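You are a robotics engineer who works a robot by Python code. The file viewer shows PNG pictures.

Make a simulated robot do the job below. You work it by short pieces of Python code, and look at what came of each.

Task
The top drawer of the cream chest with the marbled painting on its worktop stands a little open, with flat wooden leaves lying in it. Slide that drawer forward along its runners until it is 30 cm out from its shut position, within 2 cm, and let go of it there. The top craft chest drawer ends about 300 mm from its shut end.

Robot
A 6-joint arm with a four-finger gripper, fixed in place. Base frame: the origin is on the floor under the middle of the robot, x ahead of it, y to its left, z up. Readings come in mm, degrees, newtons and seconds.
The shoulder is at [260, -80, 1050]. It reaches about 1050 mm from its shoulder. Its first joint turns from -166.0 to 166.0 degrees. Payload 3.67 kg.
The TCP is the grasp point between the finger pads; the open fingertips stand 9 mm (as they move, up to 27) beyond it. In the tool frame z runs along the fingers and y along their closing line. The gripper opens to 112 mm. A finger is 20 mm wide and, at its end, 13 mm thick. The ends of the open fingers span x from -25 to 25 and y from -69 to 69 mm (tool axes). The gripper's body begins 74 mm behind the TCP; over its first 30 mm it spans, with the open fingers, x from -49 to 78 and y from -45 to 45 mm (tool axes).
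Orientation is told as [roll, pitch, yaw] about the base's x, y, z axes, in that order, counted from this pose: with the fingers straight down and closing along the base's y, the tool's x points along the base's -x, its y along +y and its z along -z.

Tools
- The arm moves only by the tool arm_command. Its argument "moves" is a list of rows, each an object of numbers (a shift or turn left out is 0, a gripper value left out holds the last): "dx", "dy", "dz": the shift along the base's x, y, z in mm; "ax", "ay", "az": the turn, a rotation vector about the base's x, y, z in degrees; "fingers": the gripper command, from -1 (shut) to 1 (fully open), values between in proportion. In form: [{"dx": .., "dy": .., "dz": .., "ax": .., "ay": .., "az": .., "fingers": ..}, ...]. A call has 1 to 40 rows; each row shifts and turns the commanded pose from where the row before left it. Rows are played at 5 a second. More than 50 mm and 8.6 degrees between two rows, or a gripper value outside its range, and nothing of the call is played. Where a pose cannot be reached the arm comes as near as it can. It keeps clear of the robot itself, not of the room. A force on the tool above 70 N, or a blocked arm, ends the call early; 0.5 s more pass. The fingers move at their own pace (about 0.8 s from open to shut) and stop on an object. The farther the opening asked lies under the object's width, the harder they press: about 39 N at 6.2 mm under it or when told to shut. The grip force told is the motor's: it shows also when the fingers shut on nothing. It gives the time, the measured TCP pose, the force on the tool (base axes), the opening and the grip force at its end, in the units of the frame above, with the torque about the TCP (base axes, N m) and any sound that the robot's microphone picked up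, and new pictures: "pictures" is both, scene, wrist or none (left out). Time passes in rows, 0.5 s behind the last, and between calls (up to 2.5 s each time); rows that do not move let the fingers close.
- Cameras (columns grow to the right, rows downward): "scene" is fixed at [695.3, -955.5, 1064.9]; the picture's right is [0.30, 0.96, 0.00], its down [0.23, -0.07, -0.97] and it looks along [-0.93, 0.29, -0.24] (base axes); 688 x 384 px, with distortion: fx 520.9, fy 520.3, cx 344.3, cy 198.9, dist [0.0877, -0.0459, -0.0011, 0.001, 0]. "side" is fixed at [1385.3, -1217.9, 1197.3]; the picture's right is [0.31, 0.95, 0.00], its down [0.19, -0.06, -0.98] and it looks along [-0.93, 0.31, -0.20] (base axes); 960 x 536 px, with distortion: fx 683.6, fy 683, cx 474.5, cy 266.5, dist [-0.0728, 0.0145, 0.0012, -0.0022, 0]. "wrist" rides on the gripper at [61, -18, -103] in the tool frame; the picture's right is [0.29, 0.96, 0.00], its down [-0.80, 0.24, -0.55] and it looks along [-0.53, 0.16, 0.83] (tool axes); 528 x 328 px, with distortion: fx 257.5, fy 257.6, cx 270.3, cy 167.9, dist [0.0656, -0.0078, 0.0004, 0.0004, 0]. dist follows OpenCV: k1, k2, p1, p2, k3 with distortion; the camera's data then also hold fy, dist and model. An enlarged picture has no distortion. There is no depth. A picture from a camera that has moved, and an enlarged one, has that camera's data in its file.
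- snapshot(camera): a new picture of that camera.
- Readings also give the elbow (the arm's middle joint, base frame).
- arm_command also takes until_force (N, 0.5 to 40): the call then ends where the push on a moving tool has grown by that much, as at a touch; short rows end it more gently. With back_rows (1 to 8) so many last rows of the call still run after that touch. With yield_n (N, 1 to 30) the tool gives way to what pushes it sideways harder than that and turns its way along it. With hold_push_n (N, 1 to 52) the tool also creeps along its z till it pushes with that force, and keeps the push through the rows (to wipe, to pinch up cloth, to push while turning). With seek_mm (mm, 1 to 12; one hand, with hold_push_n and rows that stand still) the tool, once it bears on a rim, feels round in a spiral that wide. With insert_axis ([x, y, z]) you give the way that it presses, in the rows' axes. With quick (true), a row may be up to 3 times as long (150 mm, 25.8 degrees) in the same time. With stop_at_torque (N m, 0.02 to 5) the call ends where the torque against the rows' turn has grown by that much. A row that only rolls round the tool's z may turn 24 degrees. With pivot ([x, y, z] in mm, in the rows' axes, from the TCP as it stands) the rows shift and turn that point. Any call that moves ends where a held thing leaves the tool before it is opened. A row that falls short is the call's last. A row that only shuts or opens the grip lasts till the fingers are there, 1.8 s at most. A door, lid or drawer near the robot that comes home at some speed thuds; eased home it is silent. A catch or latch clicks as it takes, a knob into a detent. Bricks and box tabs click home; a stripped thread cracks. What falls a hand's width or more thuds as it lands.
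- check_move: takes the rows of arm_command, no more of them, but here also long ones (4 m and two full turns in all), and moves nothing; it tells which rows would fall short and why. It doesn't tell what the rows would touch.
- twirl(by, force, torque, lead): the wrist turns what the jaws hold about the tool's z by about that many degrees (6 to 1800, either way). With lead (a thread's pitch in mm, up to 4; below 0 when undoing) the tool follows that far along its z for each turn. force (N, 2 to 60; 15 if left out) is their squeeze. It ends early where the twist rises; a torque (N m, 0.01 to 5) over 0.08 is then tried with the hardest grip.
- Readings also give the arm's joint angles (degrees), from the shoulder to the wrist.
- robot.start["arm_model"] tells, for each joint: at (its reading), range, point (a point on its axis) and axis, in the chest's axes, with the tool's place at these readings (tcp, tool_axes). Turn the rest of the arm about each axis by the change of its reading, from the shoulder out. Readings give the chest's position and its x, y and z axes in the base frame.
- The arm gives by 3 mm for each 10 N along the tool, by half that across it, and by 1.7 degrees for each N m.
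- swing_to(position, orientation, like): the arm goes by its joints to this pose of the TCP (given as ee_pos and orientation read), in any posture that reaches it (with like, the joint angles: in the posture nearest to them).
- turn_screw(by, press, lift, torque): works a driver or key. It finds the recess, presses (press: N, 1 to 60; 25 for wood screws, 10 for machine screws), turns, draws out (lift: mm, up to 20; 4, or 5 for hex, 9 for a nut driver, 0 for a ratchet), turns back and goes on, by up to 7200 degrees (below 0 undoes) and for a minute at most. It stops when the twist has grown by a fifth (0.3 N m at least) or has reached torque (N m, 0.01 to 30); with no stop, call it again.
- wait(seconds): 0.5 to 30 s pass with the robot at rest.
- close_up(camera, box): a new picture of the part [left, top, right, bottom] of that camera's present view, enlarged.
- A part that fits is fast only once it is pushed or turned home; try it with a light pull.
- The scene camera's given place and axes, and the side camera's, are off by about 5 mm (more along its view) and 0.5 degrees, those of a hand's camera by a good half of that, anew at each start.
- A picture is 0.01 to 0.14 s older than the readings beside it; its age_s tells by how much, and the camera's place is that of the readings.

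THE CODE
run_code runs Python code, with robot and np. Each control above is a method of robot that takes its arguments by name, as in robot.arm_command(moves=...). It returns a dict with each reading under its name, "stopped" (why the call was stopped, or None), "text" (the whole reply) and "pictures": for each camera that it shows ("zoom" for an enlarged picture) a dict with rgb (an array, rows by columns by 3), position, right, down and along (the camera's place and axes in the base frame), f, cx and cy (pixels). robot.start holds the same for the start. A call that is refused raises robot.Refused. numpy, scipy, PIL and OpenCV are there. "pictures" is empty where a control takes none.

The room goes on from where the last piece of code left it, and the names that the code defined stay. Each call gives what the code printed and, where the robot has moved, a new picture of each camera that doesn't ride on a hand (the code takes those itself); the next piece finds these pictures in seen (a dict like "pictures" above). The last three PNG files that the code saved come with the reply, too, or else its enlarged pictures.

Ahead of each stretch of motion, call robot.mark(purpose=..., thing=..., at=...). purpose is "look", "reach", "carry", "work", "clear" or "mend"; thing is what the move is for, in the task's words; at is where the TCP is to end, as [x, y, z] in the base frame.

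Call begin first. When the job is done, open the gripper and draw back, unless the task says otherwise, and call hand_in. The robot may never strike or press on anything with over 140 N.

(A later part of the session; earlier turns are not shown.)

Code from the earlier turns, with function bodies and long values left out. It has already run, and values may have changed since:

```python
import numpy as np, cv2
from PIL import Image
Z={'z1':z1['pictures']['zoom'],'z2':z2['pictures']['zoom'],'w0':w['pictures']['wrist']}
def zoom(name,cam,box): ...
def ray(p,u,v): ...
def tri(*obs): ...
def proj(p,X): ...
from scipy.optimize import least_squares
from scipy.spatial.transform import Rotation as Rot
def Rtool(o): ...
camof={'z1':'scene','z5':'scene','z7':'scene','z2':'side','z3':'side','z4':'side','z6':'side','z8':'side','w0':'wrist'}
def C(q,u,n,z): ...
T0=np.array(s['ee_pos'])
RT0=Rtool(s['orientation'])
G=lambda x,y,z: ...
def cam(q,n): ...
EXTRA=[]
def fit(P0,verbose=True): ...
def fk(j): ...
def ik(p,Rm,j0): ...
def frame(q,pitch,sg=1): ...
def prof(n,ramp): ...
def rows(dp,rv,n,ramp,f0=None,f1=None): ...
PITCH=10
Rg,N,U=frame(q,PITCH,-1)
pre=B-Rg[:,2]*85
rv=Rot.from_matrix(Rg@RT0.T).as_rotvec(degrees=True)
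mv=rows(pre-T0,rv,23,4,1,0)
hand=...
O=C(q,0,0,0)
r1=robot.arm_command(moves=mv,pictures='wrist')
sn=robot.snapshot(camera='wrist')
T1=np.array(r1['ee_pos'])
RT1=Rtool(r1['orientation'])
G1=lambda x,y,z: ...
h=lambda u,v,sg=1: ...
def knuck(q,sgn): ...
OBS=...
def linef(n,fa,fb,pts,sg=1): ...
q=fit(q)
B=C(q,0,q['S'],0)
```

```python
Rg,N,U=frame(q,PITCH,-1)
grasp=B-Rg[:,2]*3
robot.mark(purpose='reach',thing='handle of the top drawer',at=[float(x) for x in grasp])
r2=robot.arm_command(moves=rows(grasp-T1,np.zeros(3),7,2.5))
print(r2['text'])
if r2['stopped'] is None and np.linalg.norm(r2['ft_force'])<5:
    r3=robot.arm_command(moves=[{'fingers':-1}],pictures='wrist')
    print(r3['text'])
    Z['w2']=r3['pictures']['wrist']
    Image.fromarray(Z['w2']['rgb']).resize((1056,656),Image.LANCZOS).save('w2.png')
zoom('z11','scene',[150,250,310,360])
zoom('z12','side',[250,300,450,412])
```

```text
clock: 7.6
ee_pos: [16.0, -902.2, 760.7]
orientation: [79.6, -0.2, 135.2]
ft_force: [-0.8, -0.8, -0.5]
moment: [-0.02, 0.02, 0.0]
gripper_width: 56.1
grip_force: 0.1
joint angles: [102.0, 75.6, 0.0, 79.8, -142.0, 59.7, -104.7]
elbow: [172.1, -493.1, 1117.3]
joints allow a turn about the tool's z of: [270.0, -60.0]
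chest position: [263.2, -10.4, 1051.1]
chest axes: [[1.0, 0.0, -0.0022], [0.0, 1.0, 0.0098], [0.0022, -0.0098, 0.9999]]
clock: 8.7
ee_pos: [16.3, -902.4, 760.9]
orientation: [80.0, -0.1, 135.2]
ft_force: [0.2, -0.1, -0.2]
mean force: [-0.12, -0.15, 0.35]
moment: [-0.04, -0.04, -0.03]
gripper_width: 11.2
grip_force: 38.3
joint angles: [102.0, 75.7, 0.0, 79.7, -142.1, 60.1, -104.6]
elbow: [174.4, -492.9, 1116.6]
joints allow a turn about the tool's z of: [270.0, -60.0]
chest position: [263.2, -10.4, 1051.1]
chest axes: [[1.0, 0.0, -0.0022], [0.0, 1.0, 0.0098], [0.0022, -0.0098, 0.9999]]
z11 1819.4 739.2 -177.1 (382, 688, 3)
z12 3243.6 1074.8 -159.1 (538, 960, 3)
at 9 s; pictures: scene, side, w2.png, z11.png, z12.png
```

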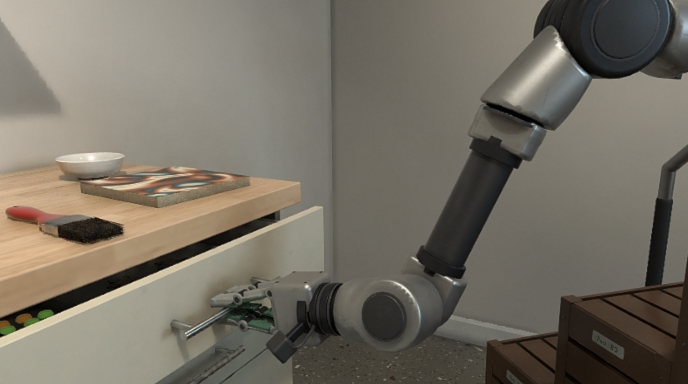

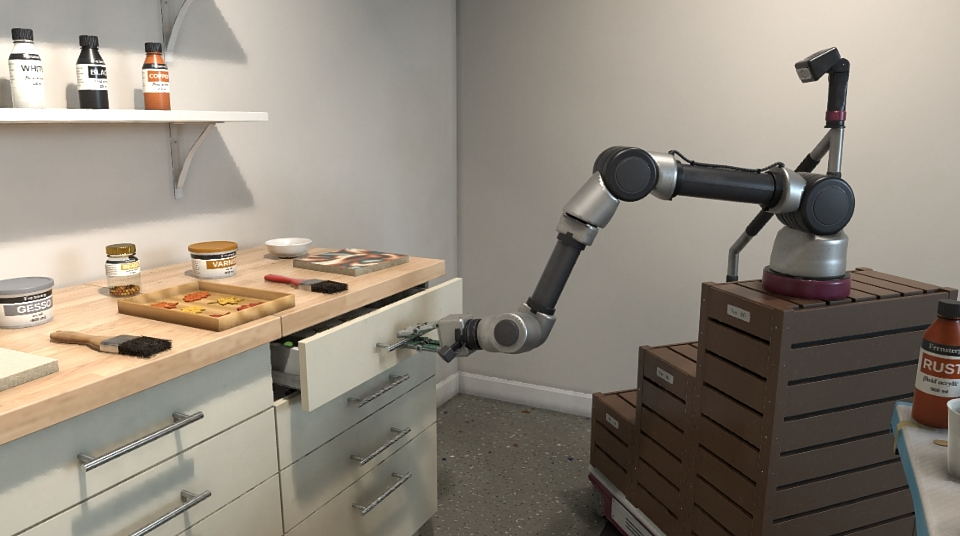

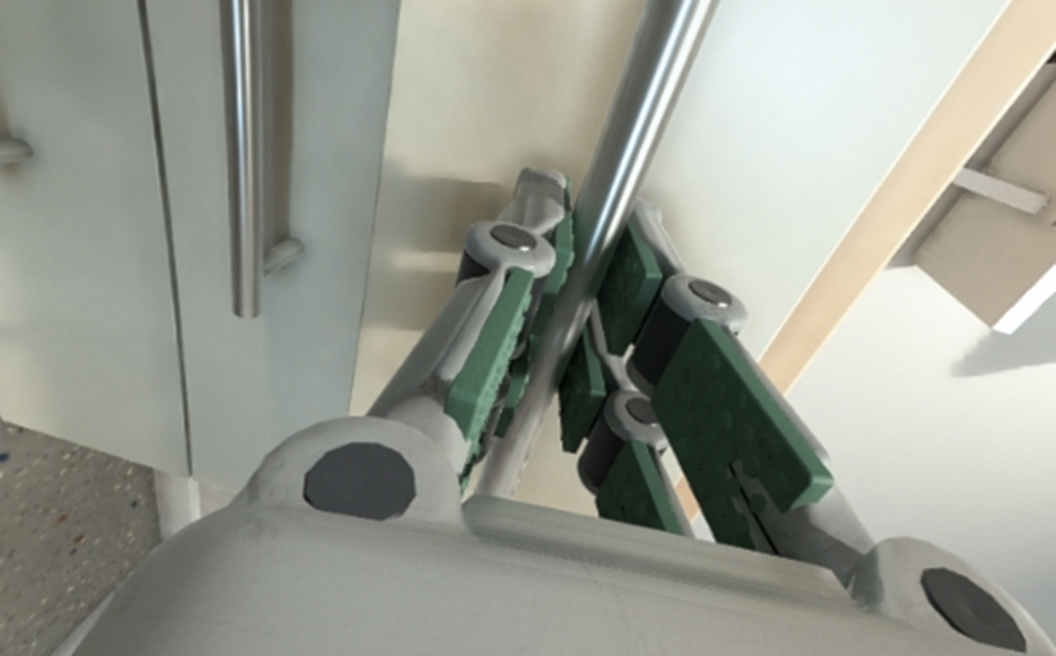

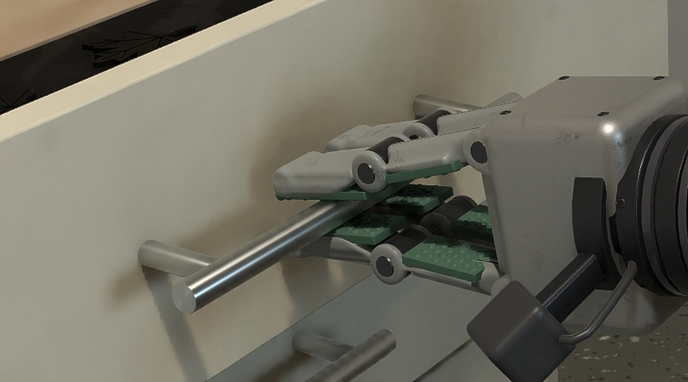

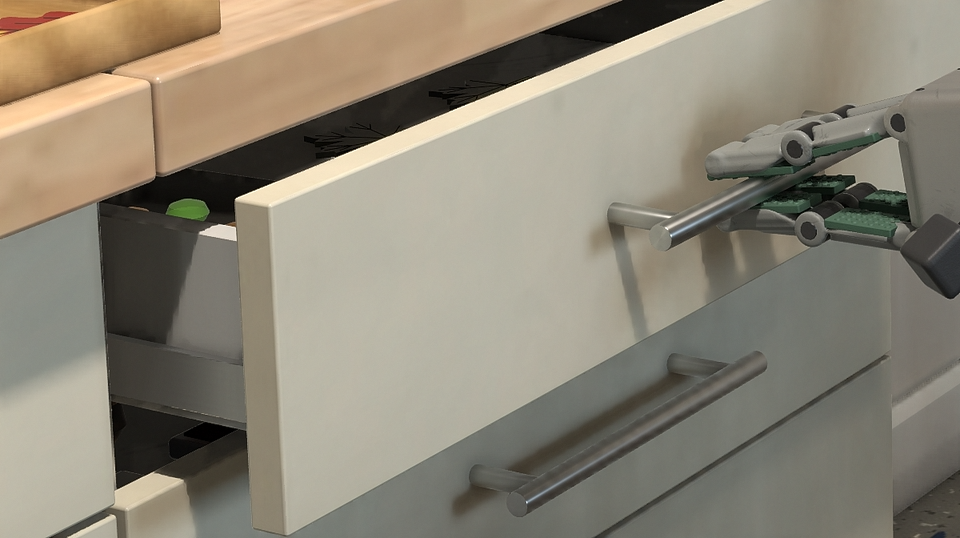

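```python
T3=np.array(r3['ee_pos']);pull=300-q['d']
robot.mark(purpose='work',thing='top drawer of the cream chest',at=[float(x) for x in T3+N*pull])
r4=robot.arm_command(moves=rows(N*(pull+1),np.zeros(3),26,5),yield_n=12,pictures='wrist')
print(r4['stopped']);print(r4['text'])
T4=np.array(r4['ee_pos']);print('moved',(T4-T3)@N,(T4-T3)@U,T4[2]-T3[2])
zoom('z13','scene',[180,190,520,380])
zoom('z14','side',[250,270,570,450])
```

```text
None
clock: 14.2
ee_pos: [171.8, -745.8, 761.5]
orientation: [79.9, 0.0, 135.3]
ft_force: [3.6, -11.2, 0.4]
moment: [-0.02, -0.01, 0.0]
gripper_width: 11.2
grip_force: 39.0
joint angles: [86.9, 66.3, 0.0, 113.6, -132.4, 80.2, -89.5]
elbow: [282.6, -484.7, 1184.9]
joints allow a turn about the tool's z of: [260.0, -80.0]
chest position: [263.5, -10.7, 1051.0]
chest axes: [[1.0, 0.0001, -0.0026], [0.0, 0.9999, 0.0102], [0.0026, -0.0102, 0.9999]]
moved 220.6890509180452 -0.3909026636461999 0.6000000000000227
z13 1055.5 332.9 17.9 (382, 688, 3)
z14 2018.1 672.4 -10.3 (538, 960, 3)
at 14 s; pictures: scene, side, z13.png, z14.png
```

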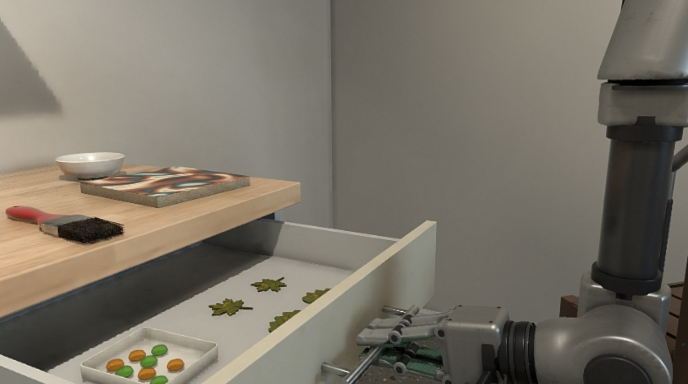

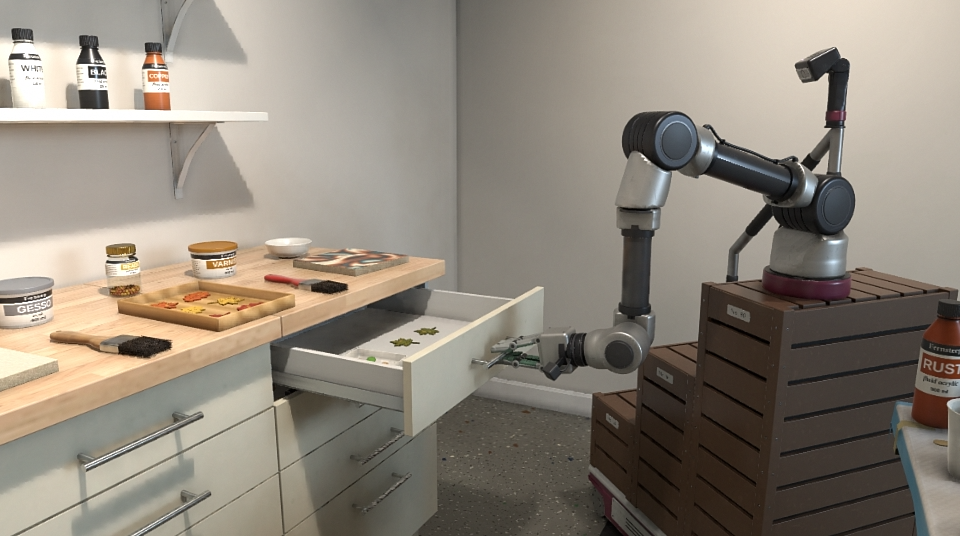

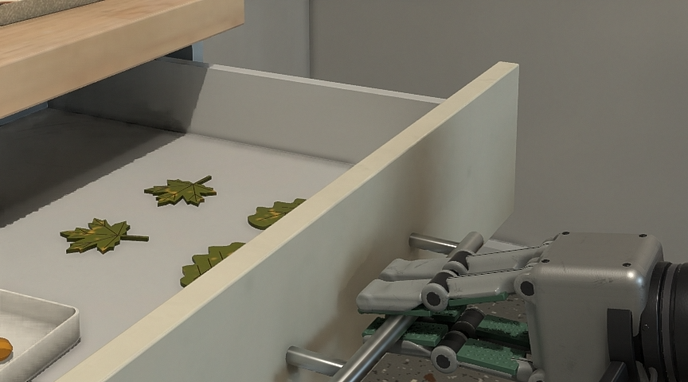

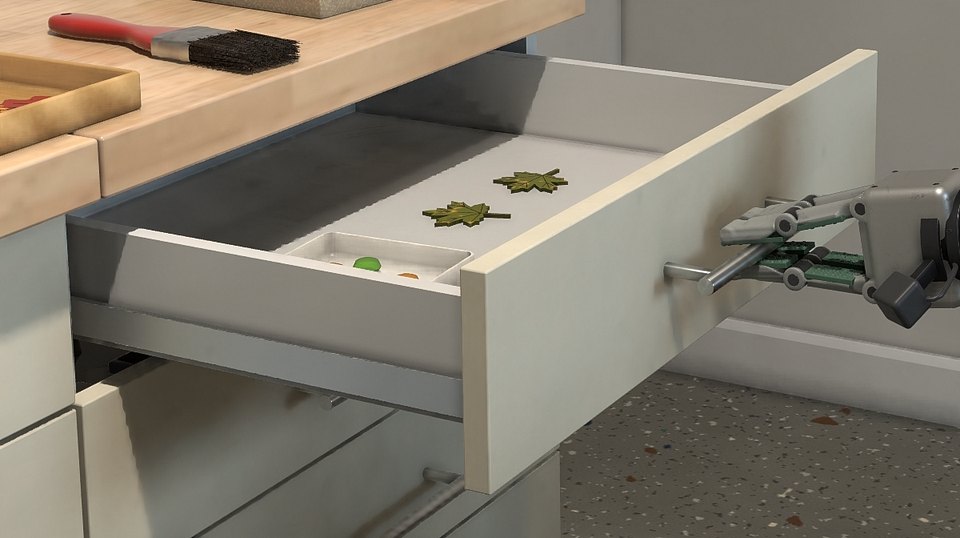

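```python
camof.update({'z13':'scene','z14':'side'})
def opening(n,u,v,loc):
    o=least_squares(lambda x:proj(cam(q,n),C(q,loc[0],loc[1]+x[0]-q['d'],loc[2]))-[u,v],[300.])
    return round(float(o.x[0]),1),o.fun
for a in [('z13',519,64,(q['W'],0,q['ht'])),('z13',514,210,(q['W'],0,-q['hb'])),('z14',877.5,51,(q['W'],0,q['ht'])),('z14',486,273,(-q['W'],0,q['ht'])),('z14',489,494,(-q['W'],0,-q['hb'])),('z14',705,286,(-q['L'],q['S'],0))]:
    print(a[:3],opening(*a))
back=-Rg[:,2]*85
print(robot.check_move(moves=rows(back,np.zeros(3),6,2))['text'])
j,e=ik(T4+back,Rg,r4['joint angles']);print(j,fk(j)[2][5])
```

```text
('z13', 519, 64) (297.0, array([ 0. , -0.2]))
('z13', 514, 210) (297.4, array([-0.1,  0.5]))
('z14', 877.5, 51) (297.3, array([-0. ,  0.1]))
('z14', 486, 273) (296.3, array([ 0.4, -2.3]))
('z14', 489, 494) (295.6, array([ 0.3, -1.1]))
('z14', 705, 286) (297.3, array([ 0. , -0.2]))
every row is in reach
[  77.7   63.9    0.   121.7 -123.7   83.1  -85.3] [ 394.4 -520.8  817.4]
at 14 s; pictures: scene, side
```

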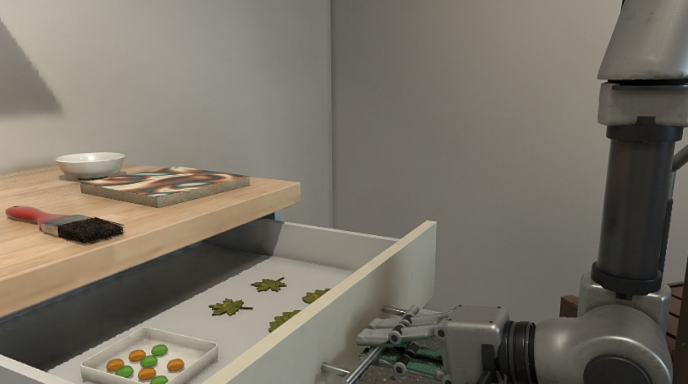

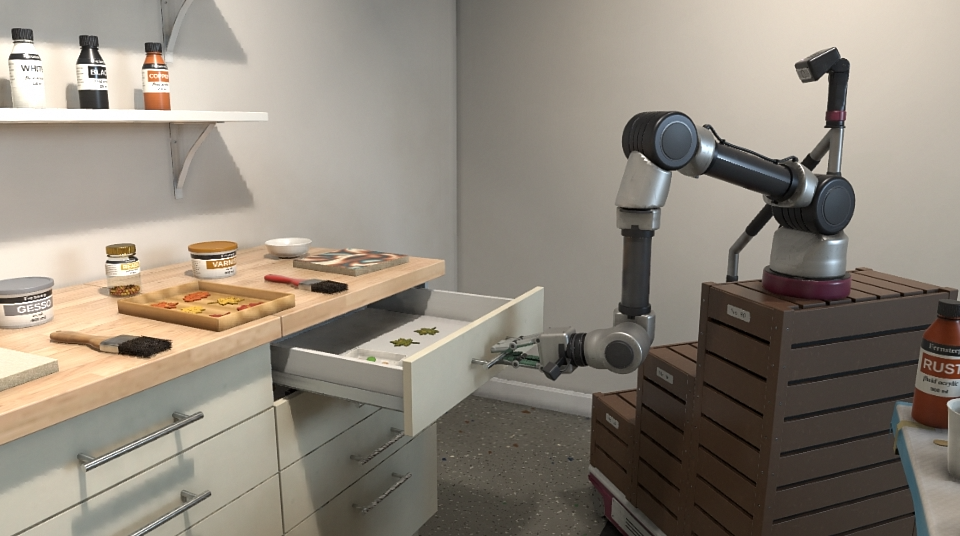

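```python
back=-Rg[:,2]*105
robot.mark(purpose='clear',thing='handle of the top drawer',at=[float(x) for x in T4+back])
r5=robot.arm_command(moves=[{'fingers':0}])
print(r5['gripper_width'],r5['ft_force'])
if r5['gripper_width']>35:
    r6=robot.arm_command(moves=rows(back,np.zeros(3),7,2.5,0,1))
    print(r6['stopped']);print(r6['text'])
zoom('z15','scene',[180,190,520,380])
zoom('z16','side',[250,270,570,450])
```

```text
56.3 [-0.6, 1.0, -0.2]
None
clock: 17.9
ee_pos: [243.7, -670.5, 780.1]
orientation: [79.9, -0.1, 135.4]
ft_force: [0.0, 0.6, 0.8]
moment: [0.04, 0.01, 0.0]
gripper_width: 109.2
grip_force: 0.0
joint angles: [75.6, 62.3, 0.0, 125.6, -122.0, 84.2, -82.9]
elbow: [357.9, -460.6, 1210.5]
joints allow a turn about the tool's z of: [250.0, -80.0]
chest position: [263.4, -10.0, 1051.0]
chest axes: [[1.0, -0.0001, -0.0025], [0.0001, 1.0, 0.0095], [0.0025, -0.0095, 1.0]]
z15 1055.5 332.9 17.9 (382, 688, 3)
z16 2018.1 672.4 -10.3 (538, 960, 3)
at 18 s; pictures: scene, side, z15.png, z16.png
```

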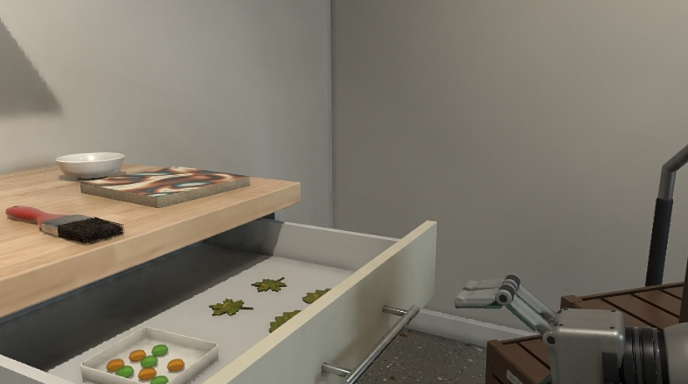

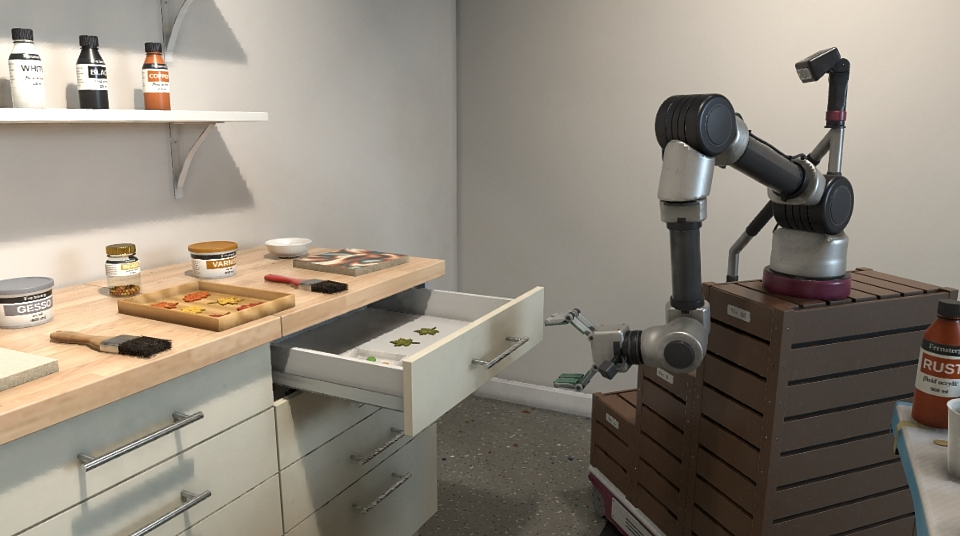

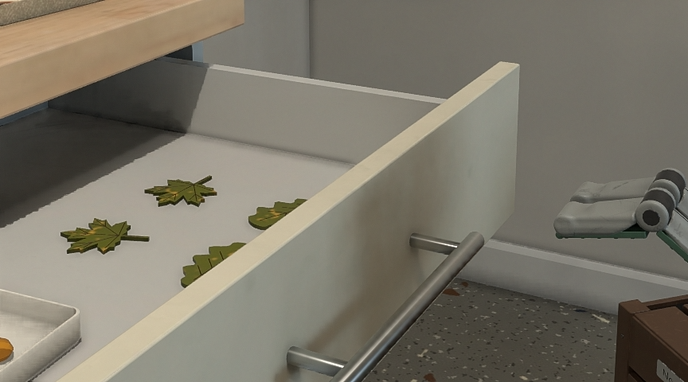

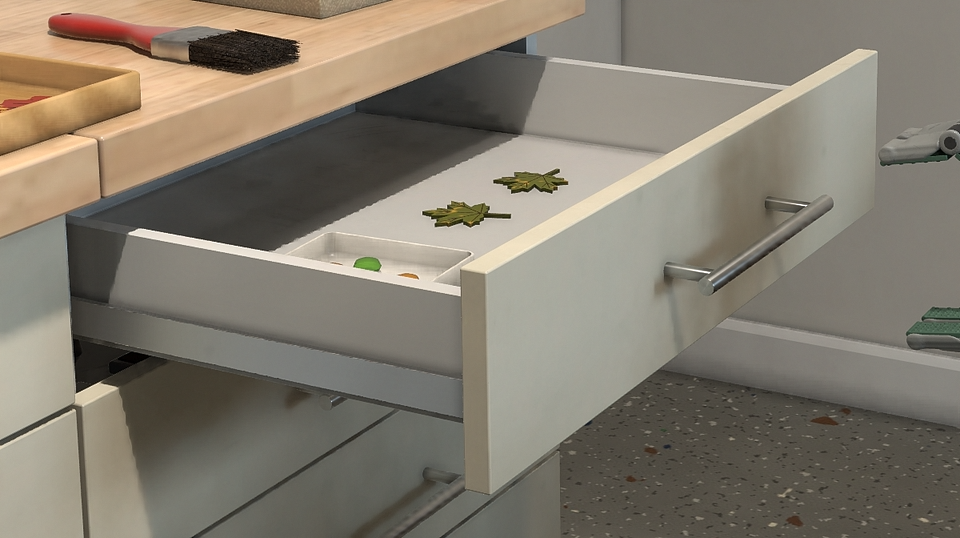

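Request:
hand_in()

```text
Handed in.
```

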